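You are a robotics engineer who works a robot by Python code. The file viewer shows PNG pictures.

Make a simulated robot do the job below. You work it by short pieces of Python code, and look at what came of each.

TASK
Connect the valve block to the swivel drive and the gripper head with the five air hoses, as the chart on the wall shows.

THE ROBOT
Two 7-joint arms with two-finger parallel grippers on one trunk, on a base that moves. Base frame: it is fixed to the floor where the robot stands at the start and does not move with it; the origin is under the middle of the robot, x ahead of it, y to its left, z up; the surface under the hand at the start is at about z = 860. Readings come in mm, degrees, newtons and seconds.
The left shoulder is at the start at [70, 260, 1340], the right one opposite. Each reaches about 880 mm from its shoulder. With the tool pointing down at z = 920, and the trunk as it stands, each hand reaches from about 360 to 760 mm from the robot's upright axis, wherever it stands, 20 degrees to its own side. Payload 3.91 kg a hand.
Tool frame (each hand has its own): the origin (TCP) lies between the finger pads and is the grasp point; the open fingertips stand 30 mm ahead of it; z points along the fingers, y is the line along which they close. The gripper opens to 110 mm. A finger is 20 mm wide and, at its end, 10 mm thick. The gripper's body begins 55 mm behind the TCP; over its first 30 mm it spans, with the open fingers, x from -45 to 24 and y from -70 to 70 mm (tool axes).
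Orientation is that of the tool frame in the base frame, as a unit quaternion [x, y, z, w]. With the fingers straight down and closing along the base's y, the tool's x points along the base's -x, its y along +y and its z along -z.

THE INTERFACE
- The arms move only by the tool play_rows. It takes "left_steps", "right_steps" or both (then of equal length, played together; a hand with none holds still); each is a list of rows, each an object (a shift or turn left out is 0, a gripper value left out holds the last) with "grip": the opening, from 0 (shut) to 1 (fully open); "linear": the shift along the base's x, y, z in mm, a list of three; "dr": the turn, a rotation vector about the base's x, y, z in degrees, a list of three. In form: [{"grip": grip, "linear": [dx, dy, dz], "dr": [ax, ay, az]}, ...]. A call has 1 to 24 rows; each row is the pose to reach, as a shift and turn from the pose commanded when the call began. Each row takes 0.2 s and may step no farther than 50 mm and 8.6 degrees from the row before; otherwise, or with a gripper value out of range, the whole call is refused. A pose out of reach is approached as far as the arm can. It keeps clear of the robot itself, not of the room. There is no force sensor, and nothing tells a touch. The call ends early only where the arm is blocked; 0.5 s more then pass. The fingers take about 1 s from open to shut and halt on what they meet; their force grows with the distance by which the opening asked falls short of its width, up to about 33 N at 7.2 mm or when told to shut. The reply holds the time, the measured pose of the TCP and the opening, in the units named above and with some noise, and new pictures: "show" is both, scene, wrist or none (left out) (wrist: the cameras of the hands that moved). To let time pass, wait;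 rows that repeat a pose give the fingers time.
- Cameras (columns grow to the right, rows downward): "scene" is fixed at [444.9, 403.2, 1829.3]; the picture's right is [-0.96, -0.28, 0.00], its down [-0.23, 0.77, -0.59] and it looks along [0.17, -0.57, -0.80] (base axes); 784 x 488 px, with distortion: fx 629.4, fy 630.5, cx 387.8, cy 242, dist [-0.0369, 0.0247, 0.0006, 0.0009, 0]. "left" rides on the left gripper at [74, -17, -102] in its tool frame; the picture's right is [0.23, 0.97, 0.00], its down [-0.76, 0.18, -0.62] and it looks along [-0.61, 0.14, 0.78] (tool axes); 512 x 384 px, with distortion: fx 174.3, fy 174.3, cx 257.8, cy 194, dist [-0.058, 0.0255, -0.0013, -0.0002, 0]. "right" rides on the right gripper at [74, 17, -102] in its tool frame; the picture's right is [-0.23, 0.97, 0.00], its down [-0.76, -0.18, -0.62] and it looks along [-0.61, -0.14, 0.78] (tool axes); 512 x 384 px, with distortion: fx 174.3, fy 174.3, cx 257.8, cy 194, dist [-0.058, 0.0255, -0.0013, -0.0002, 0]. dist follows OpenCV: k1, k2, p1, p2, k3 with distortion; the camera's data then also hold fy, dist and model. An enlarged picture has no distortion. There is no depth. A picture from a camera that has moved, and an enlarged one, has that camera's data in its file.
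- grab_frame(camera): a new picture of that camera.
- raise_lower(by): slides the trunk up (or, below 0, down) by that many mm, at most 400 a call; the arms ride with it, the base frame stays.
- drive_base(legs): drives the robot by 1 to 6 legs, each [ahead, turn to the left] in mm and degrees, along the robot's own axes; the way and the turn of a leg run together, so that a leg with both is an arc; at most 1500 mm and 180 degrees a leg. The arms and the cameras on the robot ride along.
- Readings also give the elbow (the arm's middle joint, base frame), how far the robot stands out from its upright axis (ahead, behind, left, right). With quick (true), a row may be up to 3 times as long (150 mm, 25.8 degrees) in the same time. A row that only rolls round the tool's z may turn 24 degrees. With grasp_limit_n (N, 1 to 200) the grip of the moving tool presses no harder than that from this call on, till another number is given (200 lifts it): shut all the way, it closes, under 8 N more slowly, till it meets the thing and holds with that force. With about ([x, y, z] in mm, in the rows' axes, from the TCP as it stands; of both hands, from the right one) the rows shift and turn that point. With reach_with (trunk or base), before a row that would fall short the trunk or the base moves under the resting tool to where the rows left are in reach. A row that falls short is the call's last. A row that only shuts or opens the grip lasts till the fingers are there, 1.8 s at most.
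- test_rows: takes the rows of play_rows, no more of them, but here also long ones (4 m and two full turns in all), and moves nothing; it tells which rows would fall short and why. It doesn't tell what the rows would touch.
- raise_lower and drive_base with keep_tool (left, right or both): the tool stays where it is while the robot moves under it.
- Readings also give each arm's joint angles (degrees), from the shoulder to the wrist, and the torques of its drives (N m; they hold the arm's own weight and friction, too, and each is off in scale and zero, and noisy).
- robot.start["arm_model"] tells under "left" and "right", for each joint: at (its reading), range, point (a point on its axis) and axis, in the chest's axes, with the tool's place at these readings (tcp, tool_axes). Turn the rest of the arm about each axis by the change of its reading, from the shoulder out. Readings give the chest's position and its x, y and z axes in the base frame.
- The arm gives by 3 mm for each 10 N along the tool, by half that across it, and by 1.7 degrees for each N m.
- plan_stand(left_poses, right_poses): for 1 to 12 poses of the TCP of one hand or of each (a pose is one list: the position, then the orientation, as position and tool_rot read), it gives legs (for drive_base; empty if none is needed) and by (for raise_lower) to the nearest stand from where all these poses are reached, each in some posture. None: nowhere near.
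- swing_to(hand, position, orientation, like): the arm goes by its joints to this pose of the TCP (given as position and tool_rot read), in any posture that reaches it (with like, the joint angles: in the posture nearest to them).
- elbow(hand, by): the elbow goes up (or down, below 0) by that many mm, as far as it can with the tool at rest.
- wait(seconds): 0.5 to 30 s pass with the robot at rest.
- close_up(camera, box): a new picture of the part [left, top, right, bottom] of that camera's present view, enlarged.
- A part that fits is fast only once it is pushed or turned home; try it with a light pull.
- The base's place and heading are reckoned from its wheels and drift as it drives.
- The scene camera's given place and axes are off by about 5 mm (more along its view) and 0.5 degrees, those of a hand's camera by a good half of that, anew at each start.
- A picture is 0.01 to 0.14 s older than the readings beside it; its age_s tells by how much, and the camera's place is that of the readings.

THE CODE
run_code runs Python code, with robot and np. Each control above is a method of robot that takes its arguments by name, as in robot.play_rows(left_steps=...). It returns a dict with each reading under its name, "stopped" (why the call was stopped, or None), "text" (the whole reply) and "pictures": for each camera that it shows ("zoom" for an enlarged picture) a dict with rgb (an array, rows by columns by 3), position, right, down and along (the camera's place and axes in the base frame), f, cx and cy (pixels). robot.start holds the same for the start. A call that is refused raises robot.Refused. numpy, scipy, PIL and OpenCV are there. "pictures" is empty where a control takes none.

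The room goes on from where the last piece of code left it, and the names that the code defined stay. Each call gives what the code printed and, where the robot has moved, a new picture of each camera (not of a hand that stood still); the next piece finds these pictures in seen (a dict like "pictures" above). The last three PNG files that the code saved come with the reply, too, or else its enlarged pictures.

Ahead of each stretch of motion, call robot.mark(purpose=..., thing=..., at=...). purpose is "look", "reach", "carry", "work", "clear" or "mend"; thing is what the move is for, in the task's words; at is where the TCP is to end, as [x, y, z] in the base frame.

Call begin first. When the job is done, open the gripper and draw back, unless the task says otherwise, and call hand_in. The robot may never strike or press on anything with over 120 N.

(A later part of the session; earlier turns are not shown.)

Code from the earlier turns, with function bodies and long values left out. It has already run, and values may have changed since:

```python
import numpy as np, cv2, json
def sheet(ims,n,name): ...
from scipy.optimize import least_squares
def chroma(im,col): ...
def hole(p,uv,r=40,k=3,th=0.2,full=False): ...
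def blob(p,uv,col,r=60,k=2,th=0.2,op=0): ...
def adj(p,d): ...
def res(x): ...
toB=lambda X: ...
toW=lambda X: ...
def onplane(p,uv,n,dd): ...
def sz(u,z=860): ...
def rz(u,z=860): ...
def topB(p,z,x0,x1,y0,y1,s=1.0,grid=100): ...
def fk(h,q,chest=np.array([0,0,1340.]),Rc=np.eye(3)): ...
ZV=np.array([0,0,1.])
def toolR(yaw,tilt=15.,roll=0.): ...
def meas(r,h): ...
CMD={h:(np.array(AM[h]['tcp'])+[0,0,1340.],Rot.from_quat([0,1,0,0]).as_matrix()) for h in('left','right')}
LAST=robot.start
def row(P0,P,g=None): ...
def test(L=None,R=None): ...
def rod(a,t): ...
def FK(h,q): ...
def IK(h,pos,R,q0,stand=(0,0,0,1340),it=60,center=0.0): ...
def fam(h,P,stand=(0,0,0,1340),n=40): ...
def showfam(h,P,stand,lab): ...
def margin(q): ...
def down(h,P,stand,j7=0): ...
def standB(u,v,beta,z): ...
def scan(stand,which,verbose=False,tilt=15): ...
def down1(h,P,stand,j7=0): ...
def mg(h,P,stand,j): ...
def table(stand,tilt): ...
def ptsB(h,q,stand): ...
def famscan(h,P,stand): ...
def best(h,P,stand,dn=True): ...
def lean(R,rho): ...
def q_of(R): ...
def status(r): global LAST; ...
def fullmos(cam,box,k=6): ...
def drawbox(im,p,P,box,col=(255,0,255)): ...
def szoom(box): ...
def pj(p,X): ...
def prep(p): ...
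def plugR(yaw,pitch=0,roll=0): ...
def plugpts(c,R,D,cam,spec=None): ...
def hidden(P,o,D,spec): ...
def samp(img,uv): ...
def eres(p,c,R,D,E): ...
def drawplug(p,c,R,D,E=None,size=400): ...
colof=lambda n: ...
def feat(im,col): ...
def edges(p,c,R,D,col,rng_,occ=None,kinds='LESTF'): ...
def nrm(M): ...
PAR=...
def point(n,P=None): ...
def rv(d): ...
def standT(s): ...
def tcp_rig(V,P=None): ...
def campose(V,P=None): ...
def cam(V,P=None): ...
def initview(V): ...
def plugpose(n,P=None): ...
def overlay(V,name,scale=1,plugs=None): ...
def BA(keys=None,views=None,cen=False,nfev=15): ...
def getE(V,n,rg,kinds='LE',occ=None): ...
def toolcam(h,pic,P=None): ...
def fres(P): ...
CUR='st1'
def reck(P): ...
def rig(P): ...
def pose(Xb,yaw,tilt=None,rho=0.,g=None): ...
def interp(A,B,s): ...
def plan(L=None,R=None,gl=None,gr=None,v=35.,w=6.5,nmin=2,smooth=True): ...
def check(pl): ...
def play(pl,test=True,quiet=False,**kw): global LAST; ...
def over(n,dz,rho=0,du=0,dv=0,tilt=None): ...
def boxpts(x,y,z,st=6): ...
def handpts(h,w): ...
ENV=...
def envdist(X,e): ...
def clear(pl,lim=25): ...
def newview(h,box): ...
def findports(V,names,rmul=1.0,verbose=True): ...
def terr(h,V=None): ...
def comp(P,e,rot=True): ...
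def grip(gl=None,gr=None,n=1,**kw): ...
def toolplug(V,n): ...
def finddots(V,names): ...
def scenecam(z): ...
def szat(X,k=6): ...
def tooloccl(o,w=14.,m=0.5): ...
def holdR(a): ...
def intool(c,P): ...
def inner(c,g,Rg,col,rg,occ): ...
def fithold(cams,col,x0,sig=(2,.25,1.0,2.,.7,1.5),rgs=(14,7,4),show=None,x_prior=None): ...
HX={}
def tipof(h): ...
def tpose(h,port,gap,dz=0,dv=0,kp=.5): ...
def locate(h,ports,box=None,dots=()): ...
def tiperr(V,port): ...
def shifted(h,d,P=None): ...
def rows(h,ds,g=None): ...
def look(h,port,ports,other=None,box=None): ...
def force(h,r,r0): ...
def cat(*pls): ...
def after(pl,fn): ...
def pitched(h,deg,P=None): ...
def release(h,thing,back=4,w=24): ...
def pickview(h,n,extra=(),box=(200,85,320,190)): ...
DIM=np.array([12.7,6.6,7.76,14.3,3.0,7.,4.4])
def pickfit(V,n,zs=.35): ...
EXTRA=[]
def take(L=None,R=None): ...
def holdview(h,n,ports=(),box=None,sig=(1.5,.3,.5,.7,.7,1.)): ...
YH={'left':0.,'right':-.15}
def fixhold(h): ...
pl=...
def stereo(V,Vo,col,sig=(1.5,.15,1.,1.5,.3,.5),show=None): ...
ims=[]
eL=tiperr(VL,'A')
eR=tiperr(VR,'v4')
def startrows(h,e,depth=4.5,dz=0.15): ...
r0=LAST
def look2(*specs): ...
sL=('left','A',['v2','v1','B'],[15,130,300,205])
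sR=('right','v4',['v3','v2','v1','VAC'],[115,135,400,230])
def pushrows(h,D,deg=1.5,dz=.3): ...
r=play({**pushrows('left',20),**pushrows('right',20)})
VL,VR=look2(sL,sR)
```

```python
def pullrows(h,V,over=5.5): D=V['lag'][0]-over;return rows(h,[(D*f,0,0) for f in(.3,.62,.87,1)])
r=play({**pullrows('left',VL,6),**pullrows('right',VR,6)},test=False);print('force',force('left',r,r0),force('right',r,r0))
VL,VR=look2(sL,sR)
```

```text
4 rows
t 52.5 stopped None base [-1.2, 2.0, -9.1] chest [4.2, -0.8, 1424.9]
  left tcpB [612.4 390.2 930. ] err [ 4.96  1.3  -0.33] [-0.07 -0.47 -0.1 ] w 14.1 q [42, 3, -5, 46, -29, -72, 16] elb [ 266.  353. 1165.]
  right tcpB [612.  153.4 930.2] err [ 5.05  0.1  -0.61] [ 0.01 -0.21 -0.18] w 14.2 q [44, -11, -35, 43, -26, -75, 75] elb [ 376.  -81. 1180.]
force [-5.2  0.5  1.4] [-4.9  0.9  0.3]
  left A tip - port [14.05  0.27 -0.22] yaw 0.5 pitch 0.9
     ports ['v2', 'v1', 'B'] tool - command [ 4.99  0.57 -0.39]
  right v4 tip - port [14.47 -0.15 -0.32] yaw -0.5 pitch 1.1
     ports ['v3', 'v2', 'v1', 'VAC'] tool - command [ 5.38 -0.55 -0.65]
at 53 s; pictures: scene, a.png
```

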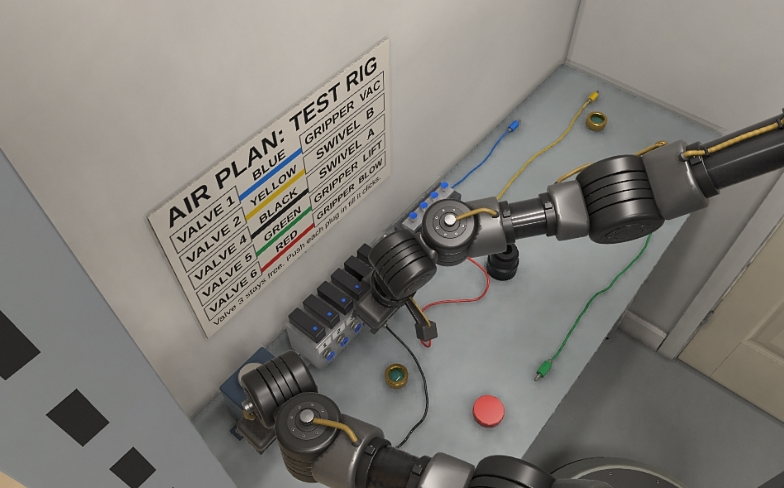

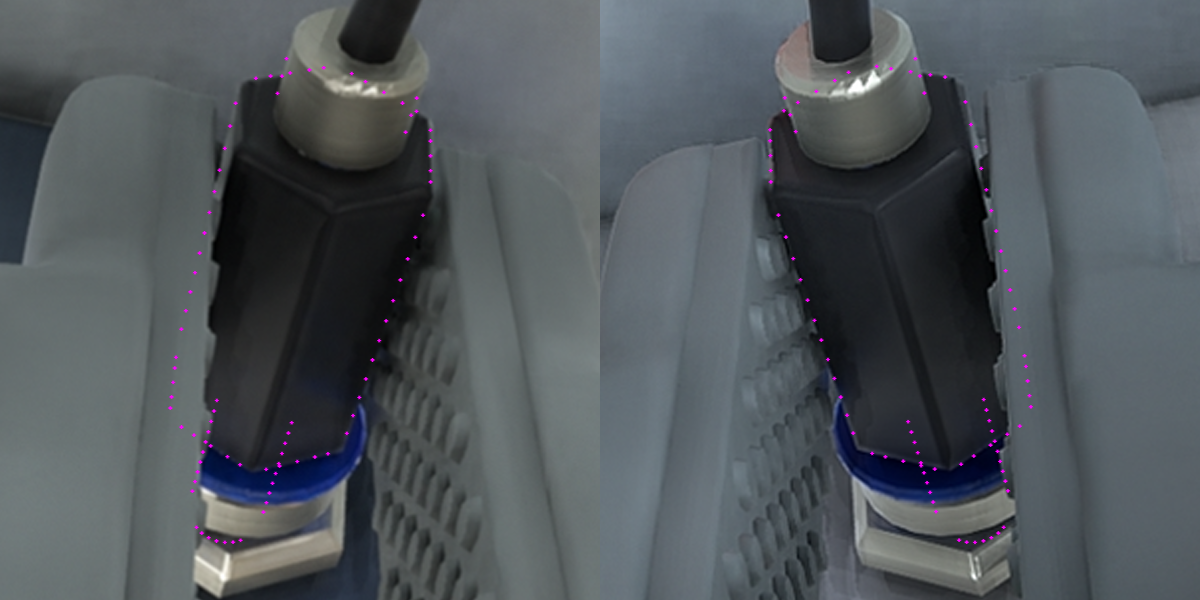

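```python
def release2(hs,thing,back=4.5,w=24):
    rel={h:[(shifted(h,(back,0,0)),None)]+[(shifted(h,(back,0,0)),w/110.)]*3+[(shifted(h,(back+d[0],0,d[1])),w/110.) for d in((-1,6),(-5,18),(-10,28))] for h in hs}
    robot.mark(purpose='clear',thing=thing,at=rel[hs[0]][-1][0][0].round(1).tolist());return play(rel,test=False,quiet=True)
release2(['left','right'],'black hose plugs')
ENV['p_v4']=('b',(595,629),(145,159),913);ENV['p_A']=('b',(595,629),(382,396),913)
pl=plan(L=[pose((530,310,955),15,rho=10),pose((420,130,945),60,rho=20),over('greenL',32,8)],
    R=[pose((530,0,965),-12,rho=10),pose((420,-280,950),-55,rho=22),over('greenR',32,5)],gl=32,gr=32,v=[45,47,40],w=7.5)
print(len(pl['left']),check(pl));clear(pl,20)
pl2=after(pl,lambda:plan(L=[over('greenL',0)],R=[over('greenR',0)]));print(check(pl2))
for h,n in(('left','greenL'),('right','greenR')):
    for q,p in famscan(h,over(n,0),(0,0,-8.8,1425))[::3]: print(h,q.round(0),p[3].round(0),margin(q).min().round())
```

```text
18 every row is in reach
clearance {('left', 'finger', 'p_A'): (17.4, 0), ('right', 'finger', 'p_v4'): (18.9, 0), ('right', 'finger', 'plate'): (13.3, 17)}
left hand would fall short: row 20, 21 (row 20: the arm would meet the robot's body; short by 18.0 mm and 4.0 degrees; the last pose is in reach with the trunk moved by -300.0 mm; with reach_with the robot looks for a place from which the rows are in reach)
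left [  16.  -21.  -32.   66.  -76. -110. -172.] [ 158.  156. 1097.] 0.0
left [  17.  -22.  -29.   62.  -84. -111. -166.] [ 164.  149. 1103.] 0.0
left [  62.  -22. -116.   65.  -78.  -21. -102.] [ 329.  181. 1251.] 1.0
left [  64.  -23. -121.   66.  -75.  -16. -100.] [ 333.  176. 1263.] 0.0
left [  26.  -16.  -85.   64.   80. -110.   76.] [ 189.  182. 1106.] 4.0
left [  24.  -13.  -80.   70.   63. -108.   90.] [ 176.  197. 1095.] 7.0
left [  22.  -11.  -76.   74.   48. -106.  101.] [ 165.  205. 1088.] 9.0
left [  19.  -10.  -70.   77.   32. -105.  112.] [ 155.  210. 1082.] 10.0
left [  17.  -10.  -64.   79.   13. -105.  125.] [ 145.  211. 1078.] 10.0
left [  16.  -10.  -58.   79.   -3. -104.  136.] [ 139.  207. 1076.] 11.0
left [  15.  -12.  -52.   78.  -19. -105.  147.] [ 136.  200. 1076.] 10.0
left [  14.  -14.  -46.   76.  -38. -105.  160.] [ 138.  188. 1080.] 9.0
left [  14.  -16.  -40.   73.  -54. -107.  171.] [ 143.  176. 1085.] 1.0
right [ -10.   56.  -17.  109.  -84.  -50. -142.] [ 200. -536. 1205.] 0.0
right [  33.   71.  -86.  111.  -56.  -40. -131.] [ 302. -549. 1298.] 28.0
right [ 75.  10. 147. 113.  28. -34. -92.] [ 491. -225. 1302.] 0.0
right [ 65.  -2. 130. 112.  45. -37. -84.] [ 460. -162. 1248.] 17.0
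right [ 45. -13.  99. 110.  72. -46. -72.] [ 371. -118. 1154.] 10.0
right [ -20.   21.    2.  110.   66. -100.   44.] [  76. -390. 1083.] 15.0
right [-21.  11.  17. 113.  35. -97.  58.] [  52. -340. 1069.] 18.0
right [-19.   6.  27. 113.  13. -97.  69.] [  49. -308. 1062.] 18.0
right [-16.   1.  37. 113.  -9. -96.  80.] [  57. -277. 1055.] 19.0
right [-12.  -3.  47. 113. -31. -97.  90.] [  76. -250. 1050.] 18.0
right [ -7.  -6.  56. 112. -50. -98.  99.] [ 101. -231. 1047.] 17.0
at 55 s; pictures: scene, right, left
```

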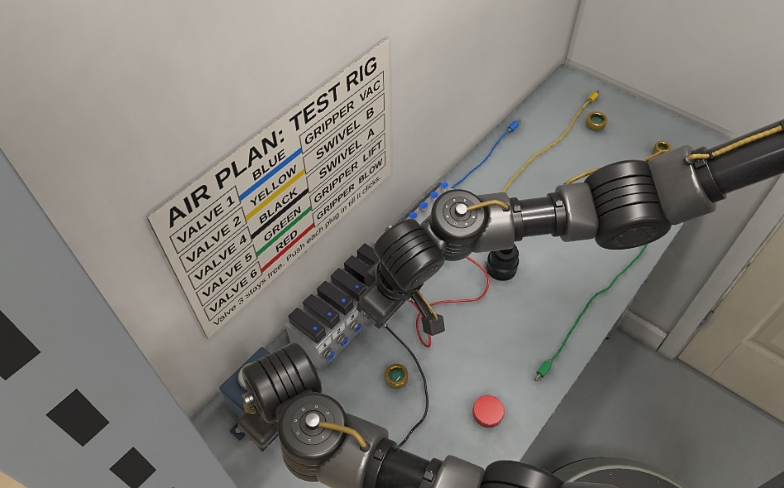

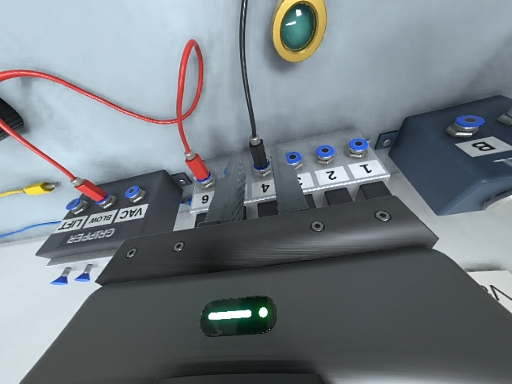

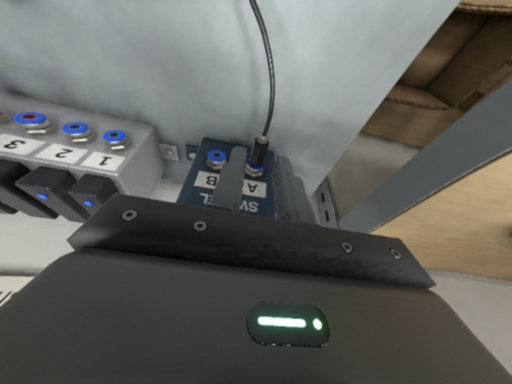

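```python
def basepose(): 
    b=LAST['robot x, y, heading'];return np.array([b[0],b[1],0.]),b[2]
def legT(legs):
    """rigid motion (R,t) of the reckoned frame made by driving legs"""
    p0,a0=basepose();p=p0.copy();a=a0
    for d,t in legs:
        if abs(t)<1e-6: p=p+d*np.array([np.cos(np.radians(a)),np.sin(np.radians(a)),0])
        else:
            r=d/np.radians(t);p=p+r*np.array([np.sin(np.radians(a+t))-np.sin(np.radians(a)),-np.cos(np.radians(a+t))+np.cos(np.radians(a)),0])
        a+=t
    R=rod(ZV,np.radians(a-a0));return R,p-R@p0,p,a
def equiv(P,legs,dz=0):
    R,t,_,_=legT(legs);return R.T@(P[0]-t)-[0,0,dz],R.T@P[1]
def tst(h,Ps,legs,dz=0):
    t=robot.test_rows(**{h+'_steps':[row(CMD[h],equiv(P,legs,dz)) for P in Ps]})['text'];return t if 'short' not in t else t[t.find('row'):t.find(';',t.find('short by'))]
for tn in(-8,-12,-16):
    lg=[[0,tn]]
    print(tn,'L',tst('left',[equiv(pose((530,310,955),15,rho=10),[]),pose((420,130,945),60,rho=20),over('greenL',32,8),over('greenL',-3),over('greenL',30,5),pose((430,130,980),50,rho=25),pose((560,119,950),0),tpose('left','v5',5),tpose('left','v5',-28)],lg))
    print(tn,'R',tst('right',[pose((530,0,965),-12,rho=10),pose((420,-280,950),-55,rho=22),over('greenR',32,5),over('greenR',-3),over('greenR',30,5),pose((430,-200,990),-50,rho=25),pose((560,-96,980),0,rho=8),tpose('right','LIFT',5),tpose('right','LIFT',-28)],lg))
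def bestj2(h,P,stand):
    o=[x for x in famscan(h,P,stand) if x[0][5]<-40 and margin(x[0])[[0,2,4,5,6]].min()>4 and x[0][3]>25]
    return None if not o else max(o,key=lambda x:x[0][1])[0].round().astype(int).tolist()
for b,d in((-15,100),(-25,60),(-25,110),(-35,60),(-35,120),(-45,140)):
    s=standB(d*np.cos(np.radians(b)),d*np.sin(np.radians(b)),b,1400);print(b,d,'L',bestj2('left',over('yellowL',0),s),'R',bestj2('right',over('yellowR',0),s))
```

```text
-8 L row 7, 8, 9 (row 7: the arm would meet the other arm; short by 11.0 mm and 4.0 degrees
-8 R every row is in reach
-12 L every row is in reach
-12 R every row is in reach
-16 L every row is in reach
-16 R every row is in reach
-15 100 L [43, -17, -29, 36, -31, -90, 168] R [50, 15, -7, 26, -12, -71, 80]
-25 60 L [50, -7, -24, 29, -58, -83, -167] R None
-25 110 L [29, -6, -34, 65, 22, -104, 125] R None
-35 60 L [30, 1, -25, 65, 28, -104, 117] R None
-35 120 L [22, 7, -31, 81, 31, -111, 121] R None
-45 140 L None R None
at 55 s; pictures: scene
```

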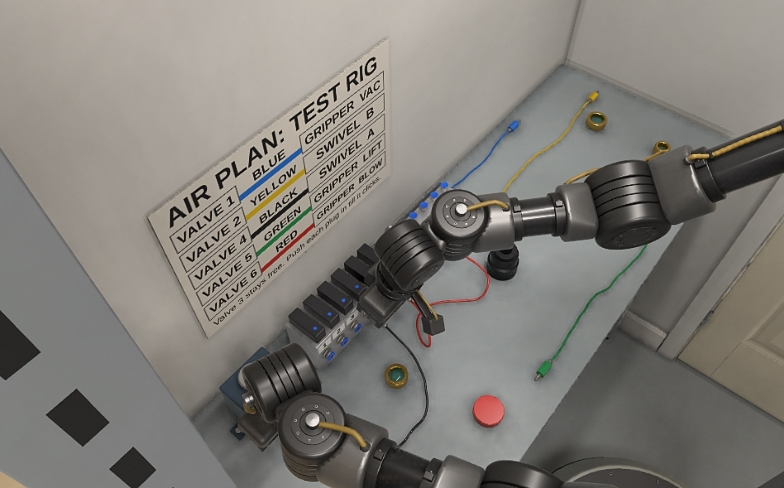

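```python
NST=1
def drive(legs,keep=None):
    """drive, carry the commanded poses along, open a new stand offset"""
    global CUR,NST
    c0=np.array(LAST['chest position']);A0=np.array(LAST['chest axes']).T;m0={h:meas(LAST,h) for h in CMD}
    R,t,_,_=legT(legs)
    r=robot.drive_base(legs=legs,**({'keep_tool':keep} if keep else{}))
    b0=LAST['robot x, y, heading'];b1=r['robot x, y, heading'];R=rod(ZV,np.radians(b1[2]-b0[2]));t=np.r_[b1[:2],0]-R@np.r_[b0[:2],0]
    for h in CMD:
        if keep not in(h,'both'): CMD[h]=(R@CMD[h][0]+t,R@CMD[h][1])
    NST+=1;PAR['st%d'%NST]=PAR[CUR].copy();CUR='st%d'%NST
    status(r)
    if r['stopped']: print(r['text'])
    return r
lg=[[0,-12]]
robot.mark(purpose='reach',thing='green hose',at=over('greenL',0)[0].round(1).tolist())
pl=plan(L=[pose((520,320,955),20,rho=10),pose((410,190,945),70,rho=18),equiv(over('greenL',45,9),lg)],
    R=[pose((540,20,965),-8,rho=10),pose((470,-220,955),-45,rho=20),equiv(over('greenR',45,8),lg)],gl=32,gr=32,v=[45,47,40],w=7.5)
print(len(pl['left']),check(pl));clear(pl,20)
```

```text
17 every row is in reach
clearance {('left', 'finger', 'p_A'): (18.6, 0), ('right', 'finger', 'p_v4'): (19.5, 0)}
at 55 s; pictures: scene
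```

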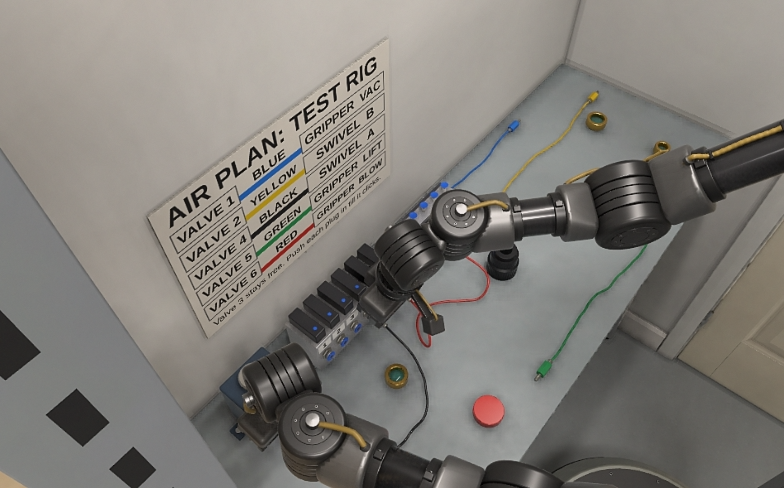

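```python
r=play(pl);r=drive(lg)
VaL=newview('left',[200,70,320,190]);VaR=newview('right',[200,70,320,190])
sheet([drawplug(cam(V),*plugpose(n),DIM,size=600) for V,n in((VaL,'greenL'),(VaR,'greenR'))],2,'a.png')
```

```text
17 rows
t 58.7 stopped None base [-1.7, 2.1, -9.0] chest [0.6, -0.6, 1426.4]
  left tcpB [341.8 100.7 937.1] err [-0.82 -0.18  0.28] [ 0.27  0.02 -0.03] w 31.9 q [18, 3, -66, 101, 10, -112, 143] elb [ 130.  293. 1067.]
  right tcpB [ 425.6 -334.4  936.5] err [ 0.95 -1.39 -0.43] [-0.23 -0.25  0.3 ] w 32.0 q [-13, 4, 22, 119, -6, -98, 81] elb [  90. -285. 1051.]
t 60.2 stopped None base [0.2, 0.3, -20.6] chest [-1.2, -0.5, 1424.2]
  left tcpB [356.5  27.7 937.8] err [-1.61 -0.87  0.98] [ 0.42 -0.01 -0.33] w 31.9 q [18, 3, -66, 101, 10, -112, 142] elb [ 188.  258. 1067.]
  right tcpB [ 347.9 -414.   935.5] err [-3.25 -1.04 -1.43] [ 0.27  0.02 -0.52] w 32.0 q [-12, 4, 22, 119, -6, -98, 81] elb [  33. -294. 1046.]
at 60 s; pictures: scene, right, left, a.png
```

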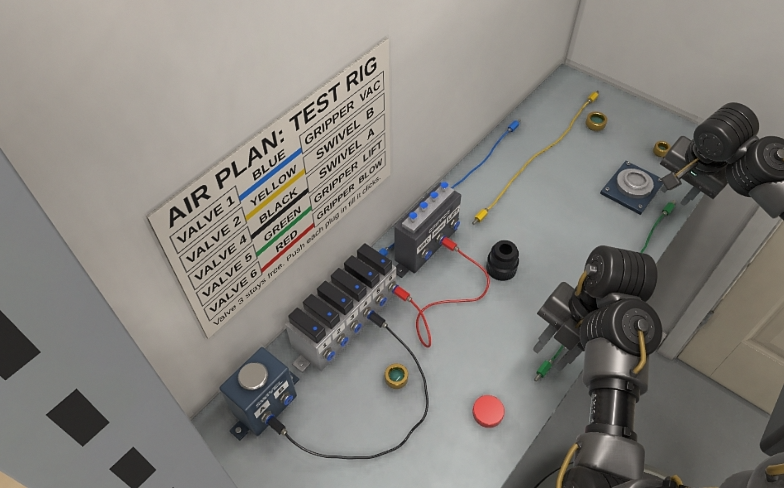

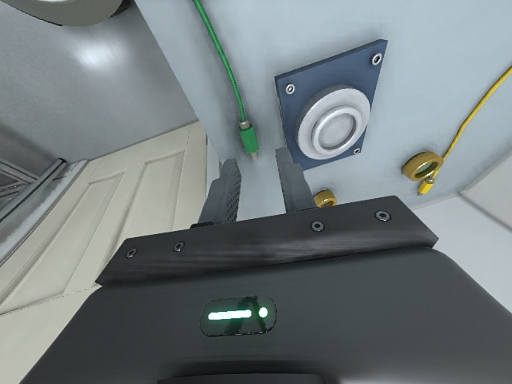

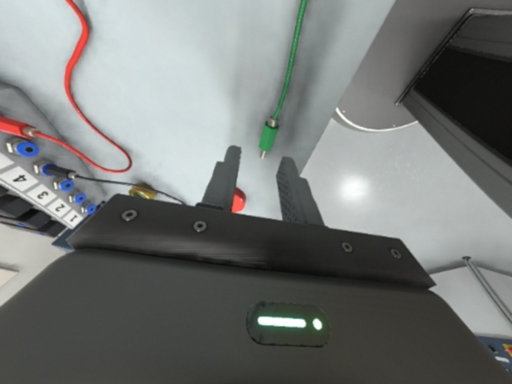

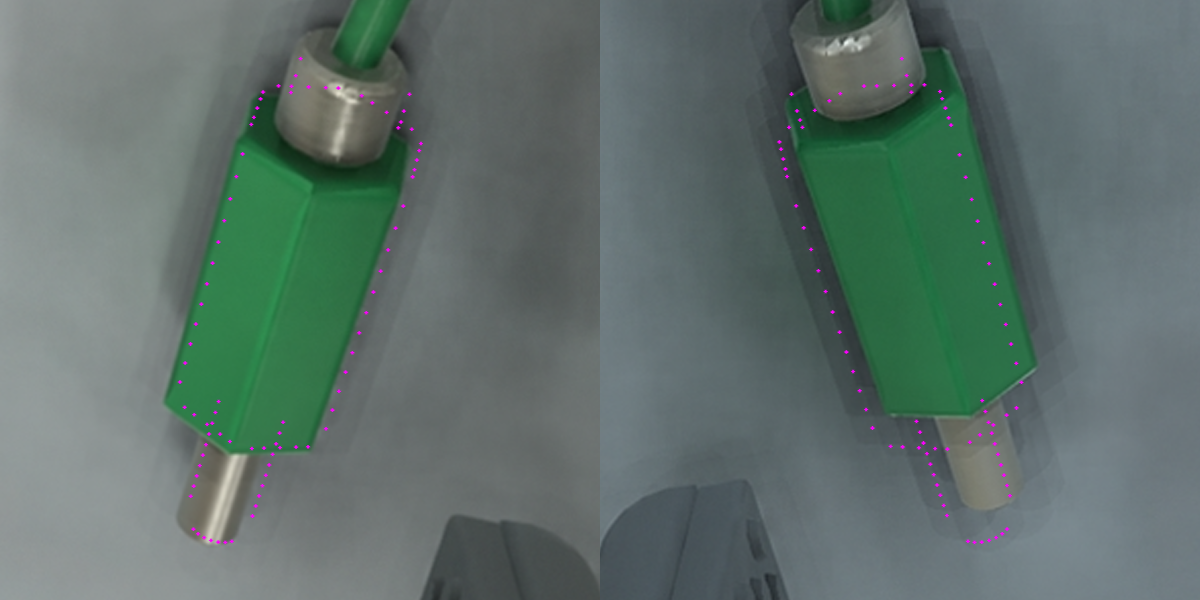

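```python
def resync(dz={'left':0,'right':0}):
    for h in CMD: p,R=meas(LAST,h);CMD[h]=(p+[0,0,dz[h]],R)
zc={h:CMD[h][0][2] for h in CMD};resync()
for h in CMD: CMD[h][0][2]=zc[h]
VaL=newview('left',[0,90,300,230]);VaR=newview('right',[220,95,460,215])
def coarse(V,n,op=30):
    c=cam(V);u=pj(c,plugpose(n)[0]);o=blob(V['pic'],u,n[:-1],220,1,{'green':.1}.get(n[:-1],.15),op);V['cen'][n]=o
coarse(VaL,'greenL');coarse(VaR,'greenR');coarse(VaR,'yellowR',20);findports(VaL,['v5','v3','v2'])
keys=[CUR,'n%d'%VaL['id'],'n%d'%VaR['id']]
EXTRA[:]=[lambda P:np.array([(P['n%d'%V['id']][2]-.6*(CMD[V['h']][0][2]-V['tcp'][0][2]))/.4 for V in(VaL,VaR)])]
BA(keys,[VaL,VaR],cen=True)
for rg in(10,5,4): getE(VaL,'greenL',rg);getE(VaR,'greenR',rg);getE(VaR,'yellowR',rg);BA(keys,[VaL,VaR])
EXTRA[:]=[];print(BA.info,[PAR[k] for k in keys])
for V,n in((VaL,'greenL'),(VaR,'greenR')): print(toolplug(V,n)[0],toB(terr(V['h'],V)[0]))
sheet([drawplug(cam(V),*plugpose(n),DIM,size=500) for V,n in((VaL,'greenL'),(VaR,'greenR'),(VaR,'yellowR'))],3,'a.png')
```

```text
v5 off [1.78 0.18] r 4.16 rms 0.06 
   v3 off [1.95 0.18] r 4.38 rms 0.06 
   v2 off [2.07 0.2 ] r 4.16 rms 0.07 
[(43, 'left', [0.3, 0.41]), (44, 'right', [0.45, 0.16])] [array([-4.49,  1.63, -0.21]), array([ 0.17,  0.78, -0.19, -0.08, -0.01, -0.1 ]), array([-0.2 , -0.76,  0.48,  0.  ,  0.03,  0.07])]
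[ 8.88  7.2  70.67] [-0.16  0.78  0.79]
[ 9.34 -6.64 68.8 ] [ 0.12 -0.78 -0.95]
at 60 s; pictures: a.png
```

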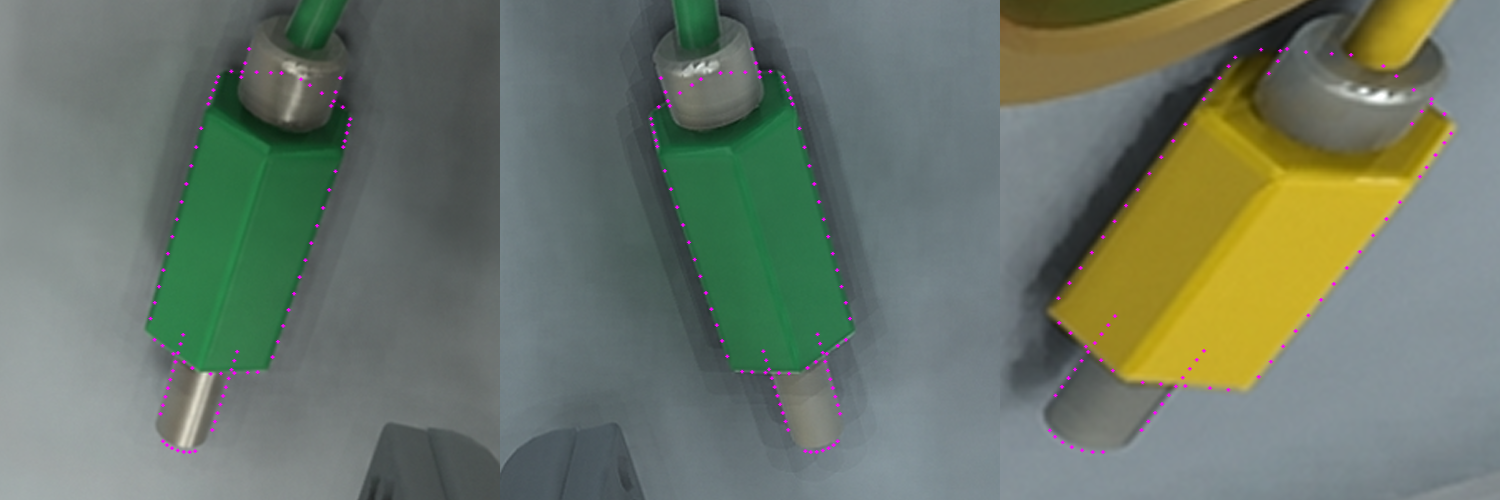

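```python
eL,eR=terr('left',VaL),terr('right',VaR)
gL=comp(over('greenL',0.5),eL,False);gR=comp(over('greenR',-0.1),eR,False)
pl=plan(L=[comp(over('greenL',18,2),eL,False),gL],R=[comp(over('greenR',18,2),eR,False),gR],gl=28,gr=28,v=[16,10]);clear(pl,12)
r=play(pl,quiet=True);r=grip(0,0)
def holdview(h,n,z=None):
    V=newview(h,[215,130,300,194]);g,Rg=toolplug(V,n);print(h,'from bench pose',g);ims=[]
    HX[h]=fithold([toolcam(h,V['c'])],n[:-1],[g[0],YH[h],z or (g[2]+26.6)/2,0,0,0],sig=(1.5,.1,.5,.3,.2,.5),rgs=(14,8,5,4),show=ims);return V,ims[0]
VbL,i1=holdview('left','greenL');VbR,i2=holdview('right','greenR');sheet([i1,i2],2,'a.png')
```

```text
clearance {('right', 'finger', 'plate'): (8.5, 5), ('left', 'finger', 'table'): (0.4, 5), ('right', 'finger', 'table'): (1.6, 5)}
t 62.8 stopped None base [0.2, 0.3, -20.6] chest [0.1, -0.3, 1425.0]
  left tcpB [360.5  29.3 893.3] err [0.01 1.57 1.44] [-0.25 -0.24 -0.17] w 14.1 q [14, -1, -56, 90, 10, -108, 132] elb [ 164.  234. 1063.]
  right tcpB [ 351.7 -412.5  892. ] err [ 0.79 -0.31 -1.  ] [-0.07  0.09 -0.23] w 14.1 q [-10, 8, 16, 109, -7, -99, 87] elb [  44. -320. 1053.]
left from bench pose [-0.11  0.28 27.46]
hold [-0.49  0.03 26.76 -0.05 -0.04 -0.19] sd [0.22 0.07 0.36 0.28 0.15 0.5 ] n 27 med 0.2 tip [-26.9    0.01  32.4 ]
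right from bench pose [-1.48 -0.6  26.46]
hold [-1.33 -0.18 26.83 -0.11 -0.29  0.05] sd [0.26 0.08 0.4  0.28 0.22 0.49] n 22 med 0.32 tip [-27.72  -0.31  32.49]
at 63 s; pictures: scene, right, left, a.png
```

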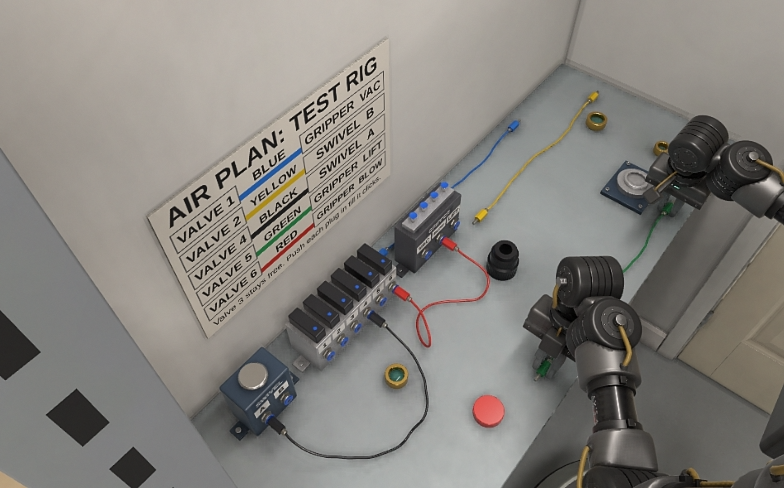

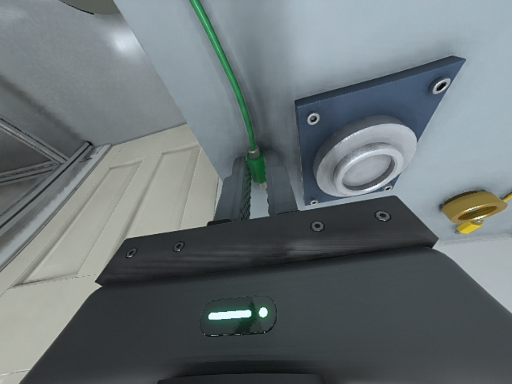

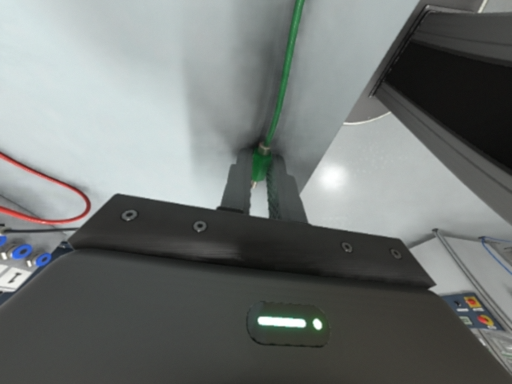

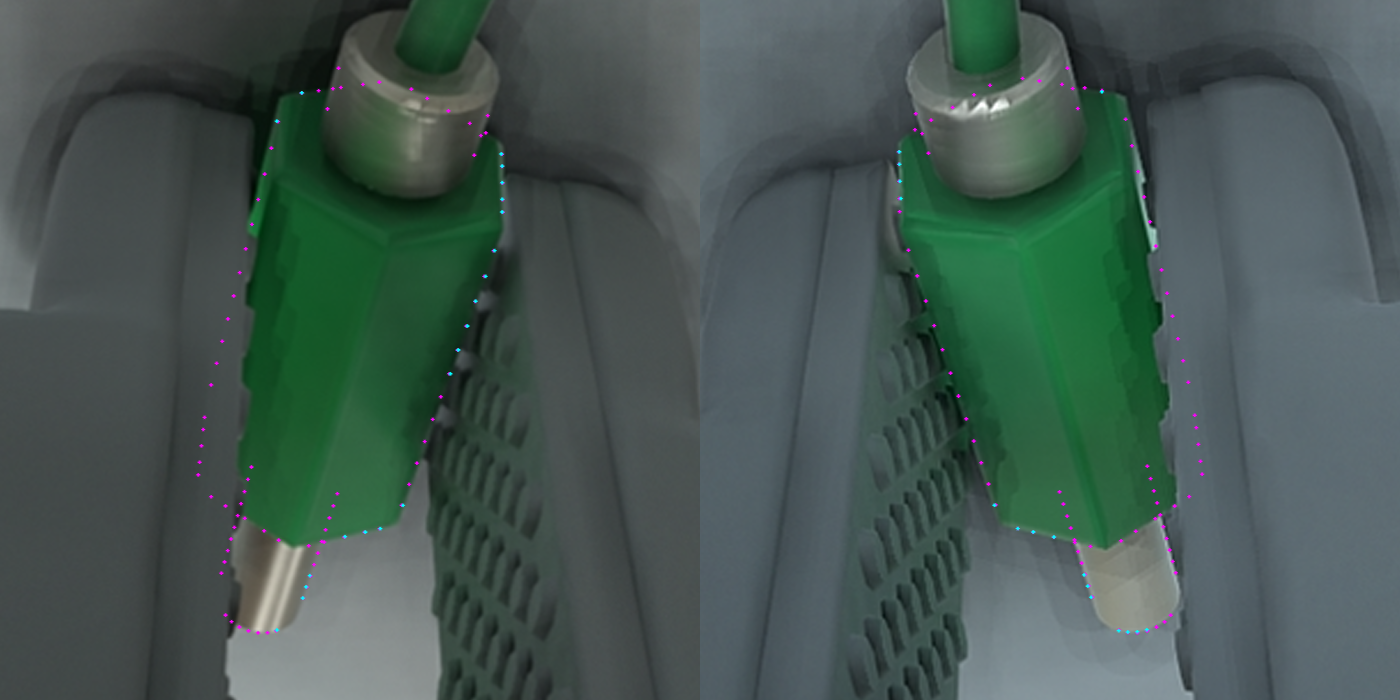

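```python
pl=plan(L=[pose((356,29,895),89,rho=5),pose((385,130,965),65,rho=28),pose((450,245,985),25,rho=20),pose((545,215,980),5,rho=10),pose((585,128,945),0,rho=3),tpose('left','v5',6)],
        R=[pose((345,-416,895),-91,rho=3),pose((380,-250,965),-60,rho=28),pose((445,-35,985),-22,rho=22),pose((545,-25,980),-5,rho=10),pose((585,-90,945),0,rho=3),tpose('right','LIFT',6)],v=[20,45,45,35,28,14],w=7.5)
print(len(pl['left']),check(pl));clear(pl,20)
pl2=after(pl,lambda:plan(L=[tpose('left','v5',-26)],R=[tpose('right','LIFT',-26)]));print(check(pl2));clear(pl2,12)
```

```text
24 every row is in reach
clearance {('left', 'finger', 'table'): (8.4, 0), ('right', 'finger', 'plate'): (16.8, 1), ('right', 'finger', 'table'): (9.4, 0), ('left', 'finger', 'p_v4'): (7.4, 21), ('left', 'finger', 'p_v6'): (9.2, 23), ('right', 'finger', 'p_BLOW'): (17.9, 21)}
every row is in reach
clearance {('left', 'finger', 'table'): (8.4, 0), ('right', 'finger', 'table'): (9.4, 0), ('left', 'finger', 'p_v4'): (7.4, 21), ('left', 'finger', 'p_v6'): (9.2, 23), ('left', 'finger', 'valve'): (4.3, 26), ('left', 'finger', 'ports'): (0.0, 25), ('right', 'finger', 'ports'): (0.0, 25), ('right', 'finger', 'head'): (5.2, 26), ('right', 'body', 'cups'): (8.8, 26)}
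at 63 s; pictures: scene
```

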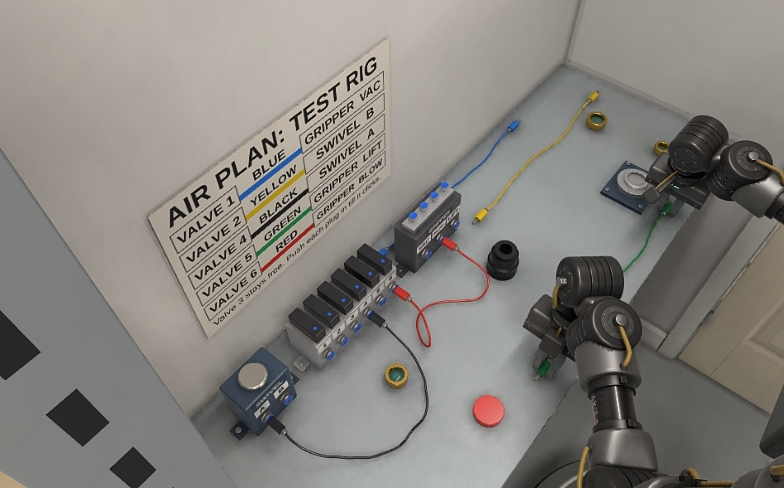

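```python
pl=plan(L=[pose((356,29,895),89,rho=5),pose((390,135,975),65,rho=30),pose((465,262,1005),25,rho=22),pose((548,225,990),5,rho=11),pose((586,121,945),0,rho=3),tpose('left','v5',6)],
        R=[pose((345,-416,895),-91,rho=3),pose((383,-250,975),-60,rho=30),pose((455,-42,1005),-22,rho=25),pose((548,-25,990),-5,rho=11),pose((586,-92,945),0,rho=3),tpose('right','LIFT',6)],v=[20,47,47,38,33,15],w=7.8)
print(len(pl['left']));clear(pl,20)
robot.mark(purpose='carry',thing='green hose',at=tpose('left','v5',-14)[0].round(1).tolist())
r=play(pl)
VL=locate('left',['VAC','LIFT','v3','v2','v1','B'],[0,90,440,215]);VR=locate('right',['VAC','v5','v3','v2'],[215,100,512,215])
ims=[];stereo(VL,VR,'green',sig=(1.5,.15,.4,1.,.3,.5),show=ims);stereo(VR,VL,'green',sig=(1.5,.15,.4,1.,.3,.5),show=ims);sheet(ims,2,'a.png')
eL=tiperr(VL,'v5');eR=tiperr(VR,'LIFT')
```

```text
23
clearance {('left', 'finger', 'table'): (8.5, 0), ('right', 'finger', 'plate'): (16.6, 1), ('right', 'finger', 'table'): (9.5, 0), ('left', 'finger', 'p_v6'): (9.2, 22), ('left', 'finger', 'p_v4'): (8.4, 21), ('right', 'finger', 'p_BLOW'): (18.6, 21)}
23 rows
t 68.1 stopped None base [0.2, 0.3, -20.6] chest [1.1, 0.1, 1424.5]
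  left tcpB [594.2 121.1 931.2] err [ 0.19 -0.56  0.36] [-0.16  0.05  0.05] w 14.1 q [27, -8, -21, 70, 14, -86, 7] elb [ 259.  210. 1106.]
  right tcpB [594.3 -92.1 929.6] err [ 0.41  0.58 -1.14] [-0.05 -0.38 -0.08] w 14.1 q [32, 0, -18, 68, -52, -84, 71] elb [ 301. -235. 1115.]
   VAC off [-2.5  -0.66] r 4.21 rms 0.06 
   v3 off [-1.6  -0.75] r 4.39 rms 0.05 
   v2 off [-1.49 -0.75] r 4.18 rms 0.05 
   v1 off [-1.43 -0.76] r 4.18 rms 0.06 
  fit [(47, 'left', [0.07])] [ 1.22  1.49  0.23  0.06 -0.04  0.05] [0.1  0.15 0.1 ]
   VAC off [ 1.81 -1.83] r 4.16 rms 0.06 
  fit [(48, 'right', [0.14])] [ 0.63 -1.43  0.71  0.01 -0.03 -0.06] [0.66 0.2  0.52]
hold [-0.45  0.06 26.73  0.06  0.24 -0.14] sd [0.21 0.07 0.34 0.49 0.2  0.49] n 28 med 0.23 tip [-26.86   0.17  32.31]
hold [-1.41 -0.17 26.91 -0.28 -0.34  0.01] sd [0.23 0.08 0.36 0.44 0.22 0.49] n 22 med 0.17 tip [-27.79  -0.33  32.65]
  left v5 tip - port [-5.35  1.47  0.64] yaw 0.3 pitch 0.0
  right LIFT tip - port [-4.17 -0.6  -0.34] yaw -0.5 pitch 0.2
at 68 s; pictures: scene, right, left, a.png
```

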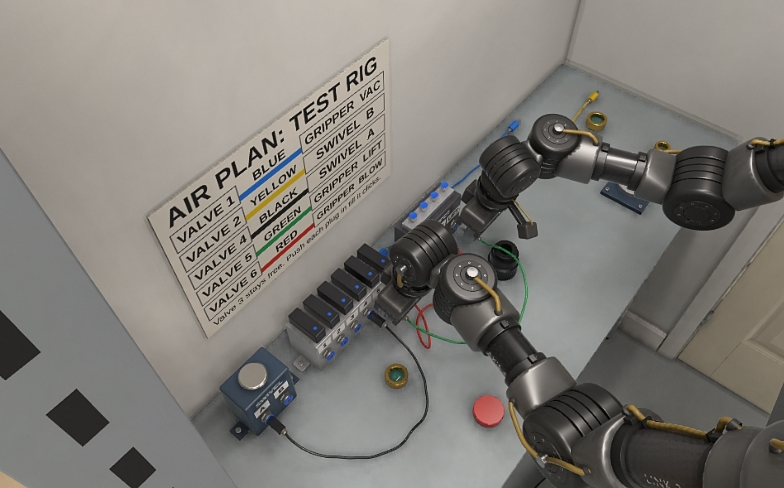

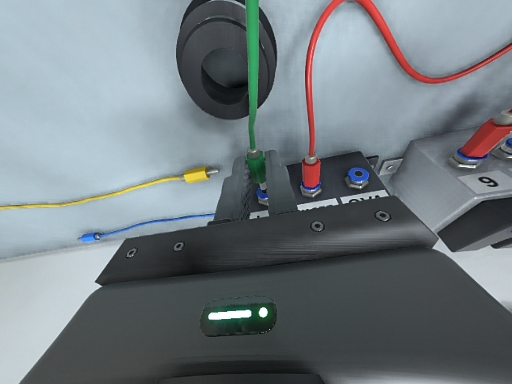

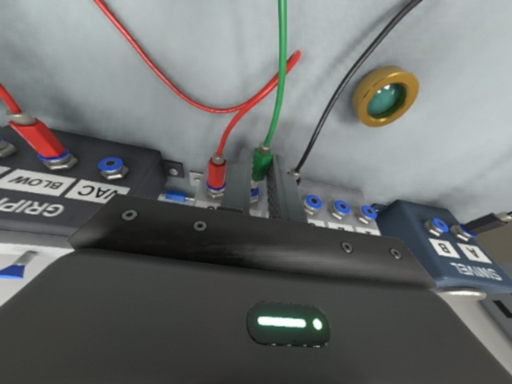

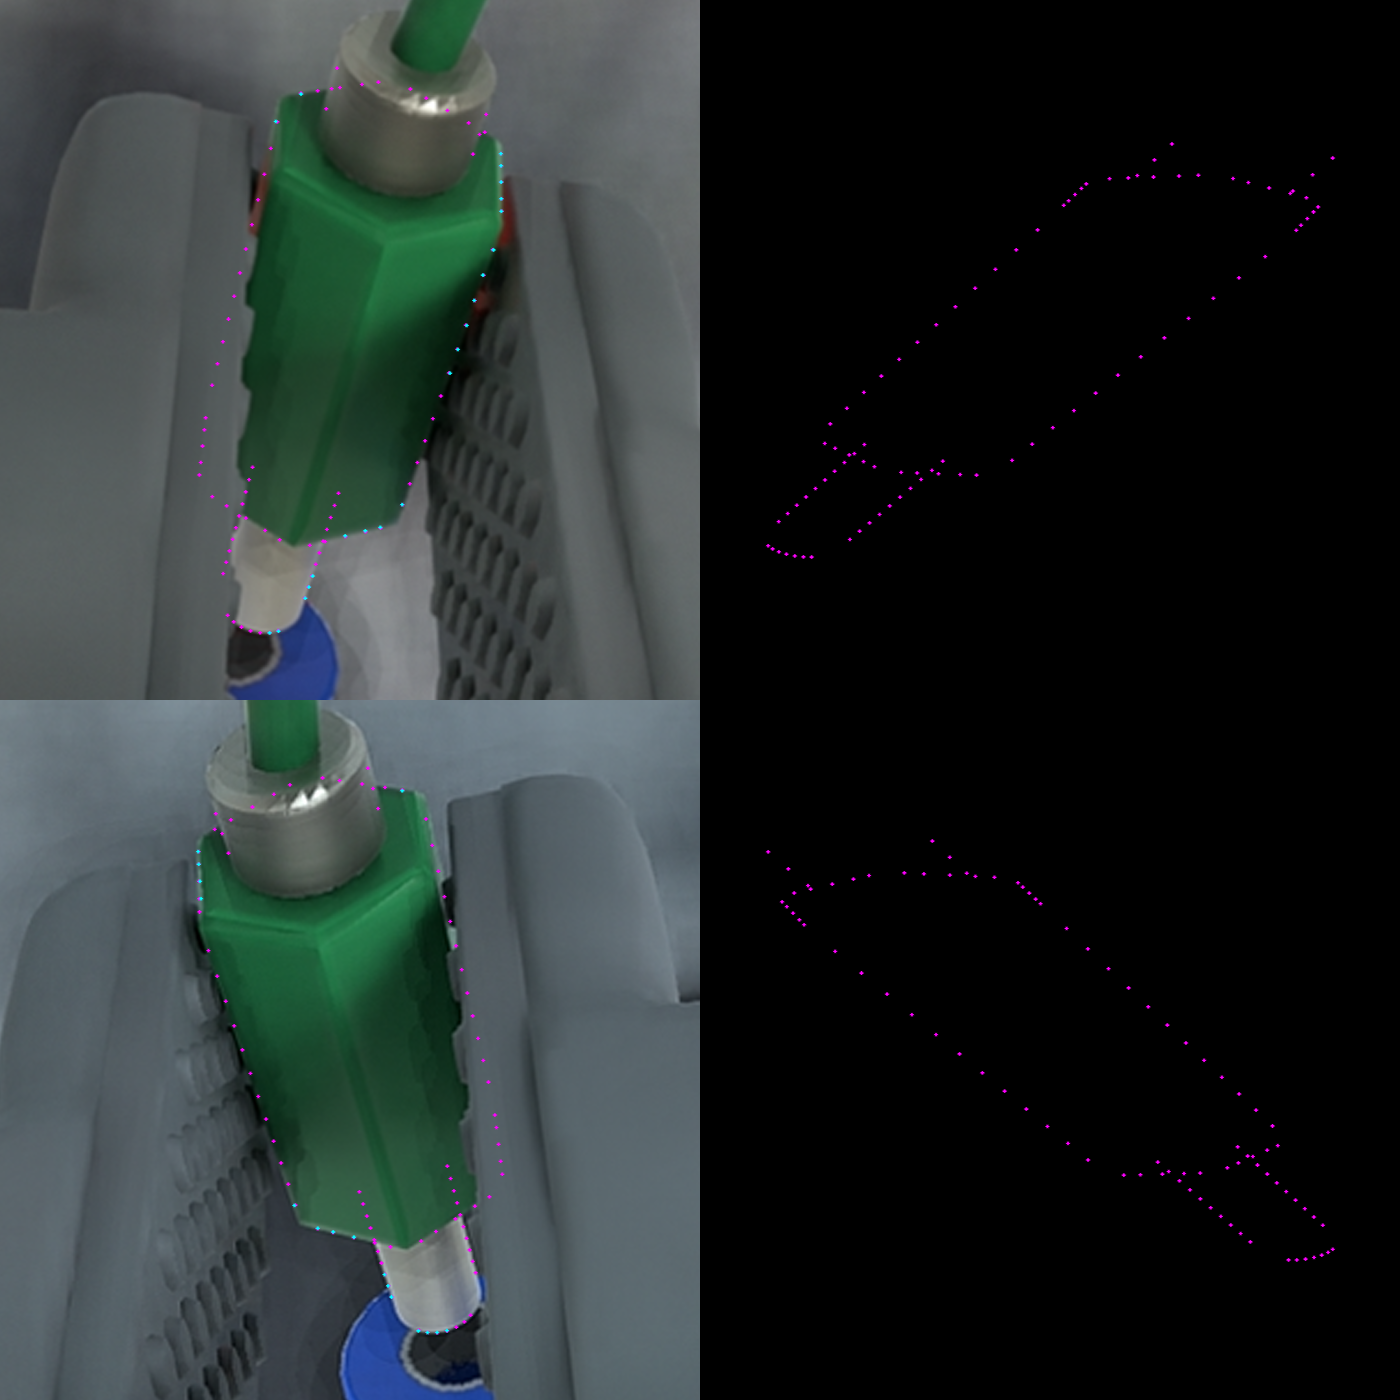

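```python
def arc(V,n,rg=16,r0=4.13):
    """centre of a partly hidden bore from the blue edge round it"""
    c=cam(V);X=point(n);an=np.linspace(0,2*np.pi,72,endpoint=False);D=toW(np.c_[0*an,np.cos(an),np.sin(an)]);sh=np.zeros(2)
    for rg_ in(rg,6,3):
        uv=pj(c,X+r0*D);t=np.roll(uv,-1,0)-np.roll(uv,1,0);t/=np.linalg.norm(t,axis=1)[:,None];nn=np.c_[-t[:,1],t[:,0]];nn*=np.sign(((uv-pj(c,X))*nn).sum(1))[:,None]
        ks=np.arange(-rg_-4,rg_+4.01,.25);f=chroma(samp(c['img'],(uv+sh)[:,None]+ks[None,:,None]*nn[:,None]),'blue');A=[];b=[]
        for i in range(72):
            j=np.nonzero((f[i,16:-17]<=.2)&(f[i,17:-16]>.2))[0]+16
            j=[k for k in j if f[i,k+12]>.25 and f[i,k-12]<.1]
            if len(j)==1: A.append(nn[i]);b.append(ks[j[0]]+.125)
        if len(A)<14: print('   arc',n,'too few',len(A));return
        A=np.array(A);b=np.array(b);s=least_squares(lambda d:A@d-b,[0,0],loss='cauchy',f_scale=1.);sh=sh+s.x
    V['pts'][n]=pj(c,X)+sh;print('   arc',n,len(A),'shift',sh,'med',np.median(abs(s.fun)).round(2))
for V,port in((VL,'v5'),(VR,'LIFT')):
    arc(V,port);BA(['n%d'%V['id']],[V]);print(BA.info,PAR['n%d'%V['id']],BA.sd['n%d'%V['id']][:3])
eL=tiperr(VL,'v5');eR=tiperr(VR,'LIFT')
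overlay(VR,'a.png',.8,[])
```

```text
arc v5 20 shift [1.21 0.1 ] med 0.13
[(47, 'left', [0.45])] [ 1.15  1.32  0.23  0.1  -0.05  0.11] [0.09 0.11 0.1 ]
   arc LIFT 19 shift [-0.5   0.68] med 0.13
[(48, 'right', [0.19])] [ 0.74 -1.38  0.54  0.04 -0.04 -0.09] [0.18 0.17 0.19]
  left v5 tip - port [-5.35  1.34  0.64] yaw 0.4 pitch 0.0
  right LIFT tip - port [-4.09 -0.52 -0.51] yaw -0.5 pitch 0.2
at 68 s; pictures: a.png
```

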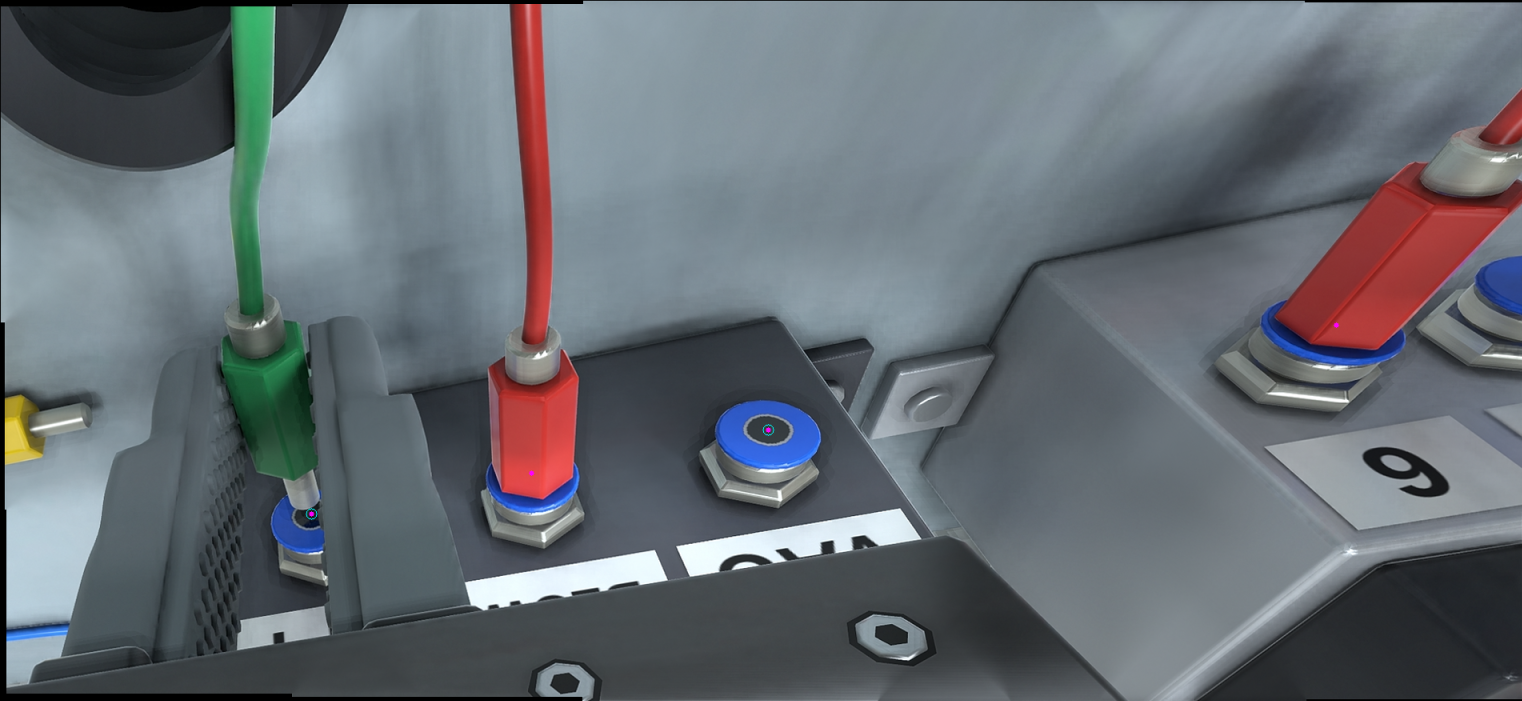

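```python
robot.mark(purpose='work',thing='green hose plugs into valve 5 and gripper LIFT',at=tpose('left','v5',-14)[0].round(1).tolist())
r0=LAST
def startrows(h,e,depth=4.5,dz=0.1):
    D=-e[0]+depth;return rows(h,[(D*f,-e[1],-e[2]+dz) for f in(.06,.25,.5,.78,1)])
r=play({**startrows('left',eL),**startrows('right',eR)},test=False);print('force',force('left',r,r0),force('right',r,r0))
sL=('left','v5',['VAC','v3','v2','v1'],[90,130,390,225]);sR=('right','LIFT',['VAC'],[220,130,390,205])
VL,VR=look2(sL,sR)
```

```text
5 rows
t 69.6 stopped None base [0.2, 0.3, -20.6] chest [0.9, -0.3, 1424.5]
  left tcpB [602.7 120.8 929.3] err [-1.13  0.37 -0.99] [-0.09  0.3   0.06] w 14.1 q [29, -8, -20, 67, 13, -85, 6] elb [ 267.  207. 1113.]
  right tcpB [601.4 -91.9 929.8] err [-1.09  0.23 -1.55] [-0.06 -0.26 -0.19] w 14.1 q [33, 0, -18, 66, -51, -82, 70] elb [ 308. -236. 1120.]
force [ 3.2 -1.   1.5] [ 3.3  2.2 -0.5]
  left v5 tip - port [ 3.4   0.09 -0.45] yaw 0.3 pitch -0.2
     ports ['VAC', 'v3', 'v2', 'v1'] tool - command [-0.28  1.24  0.18]
  right LIFT tip - port [ 2.53  0.04 -0.35] yaw -0.6 pitch 0.1
     ports ['VAC'] tool - command [-0.28 -0.31 -0.98]
at 70 s; pictures: scene, right, left, a.png
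```

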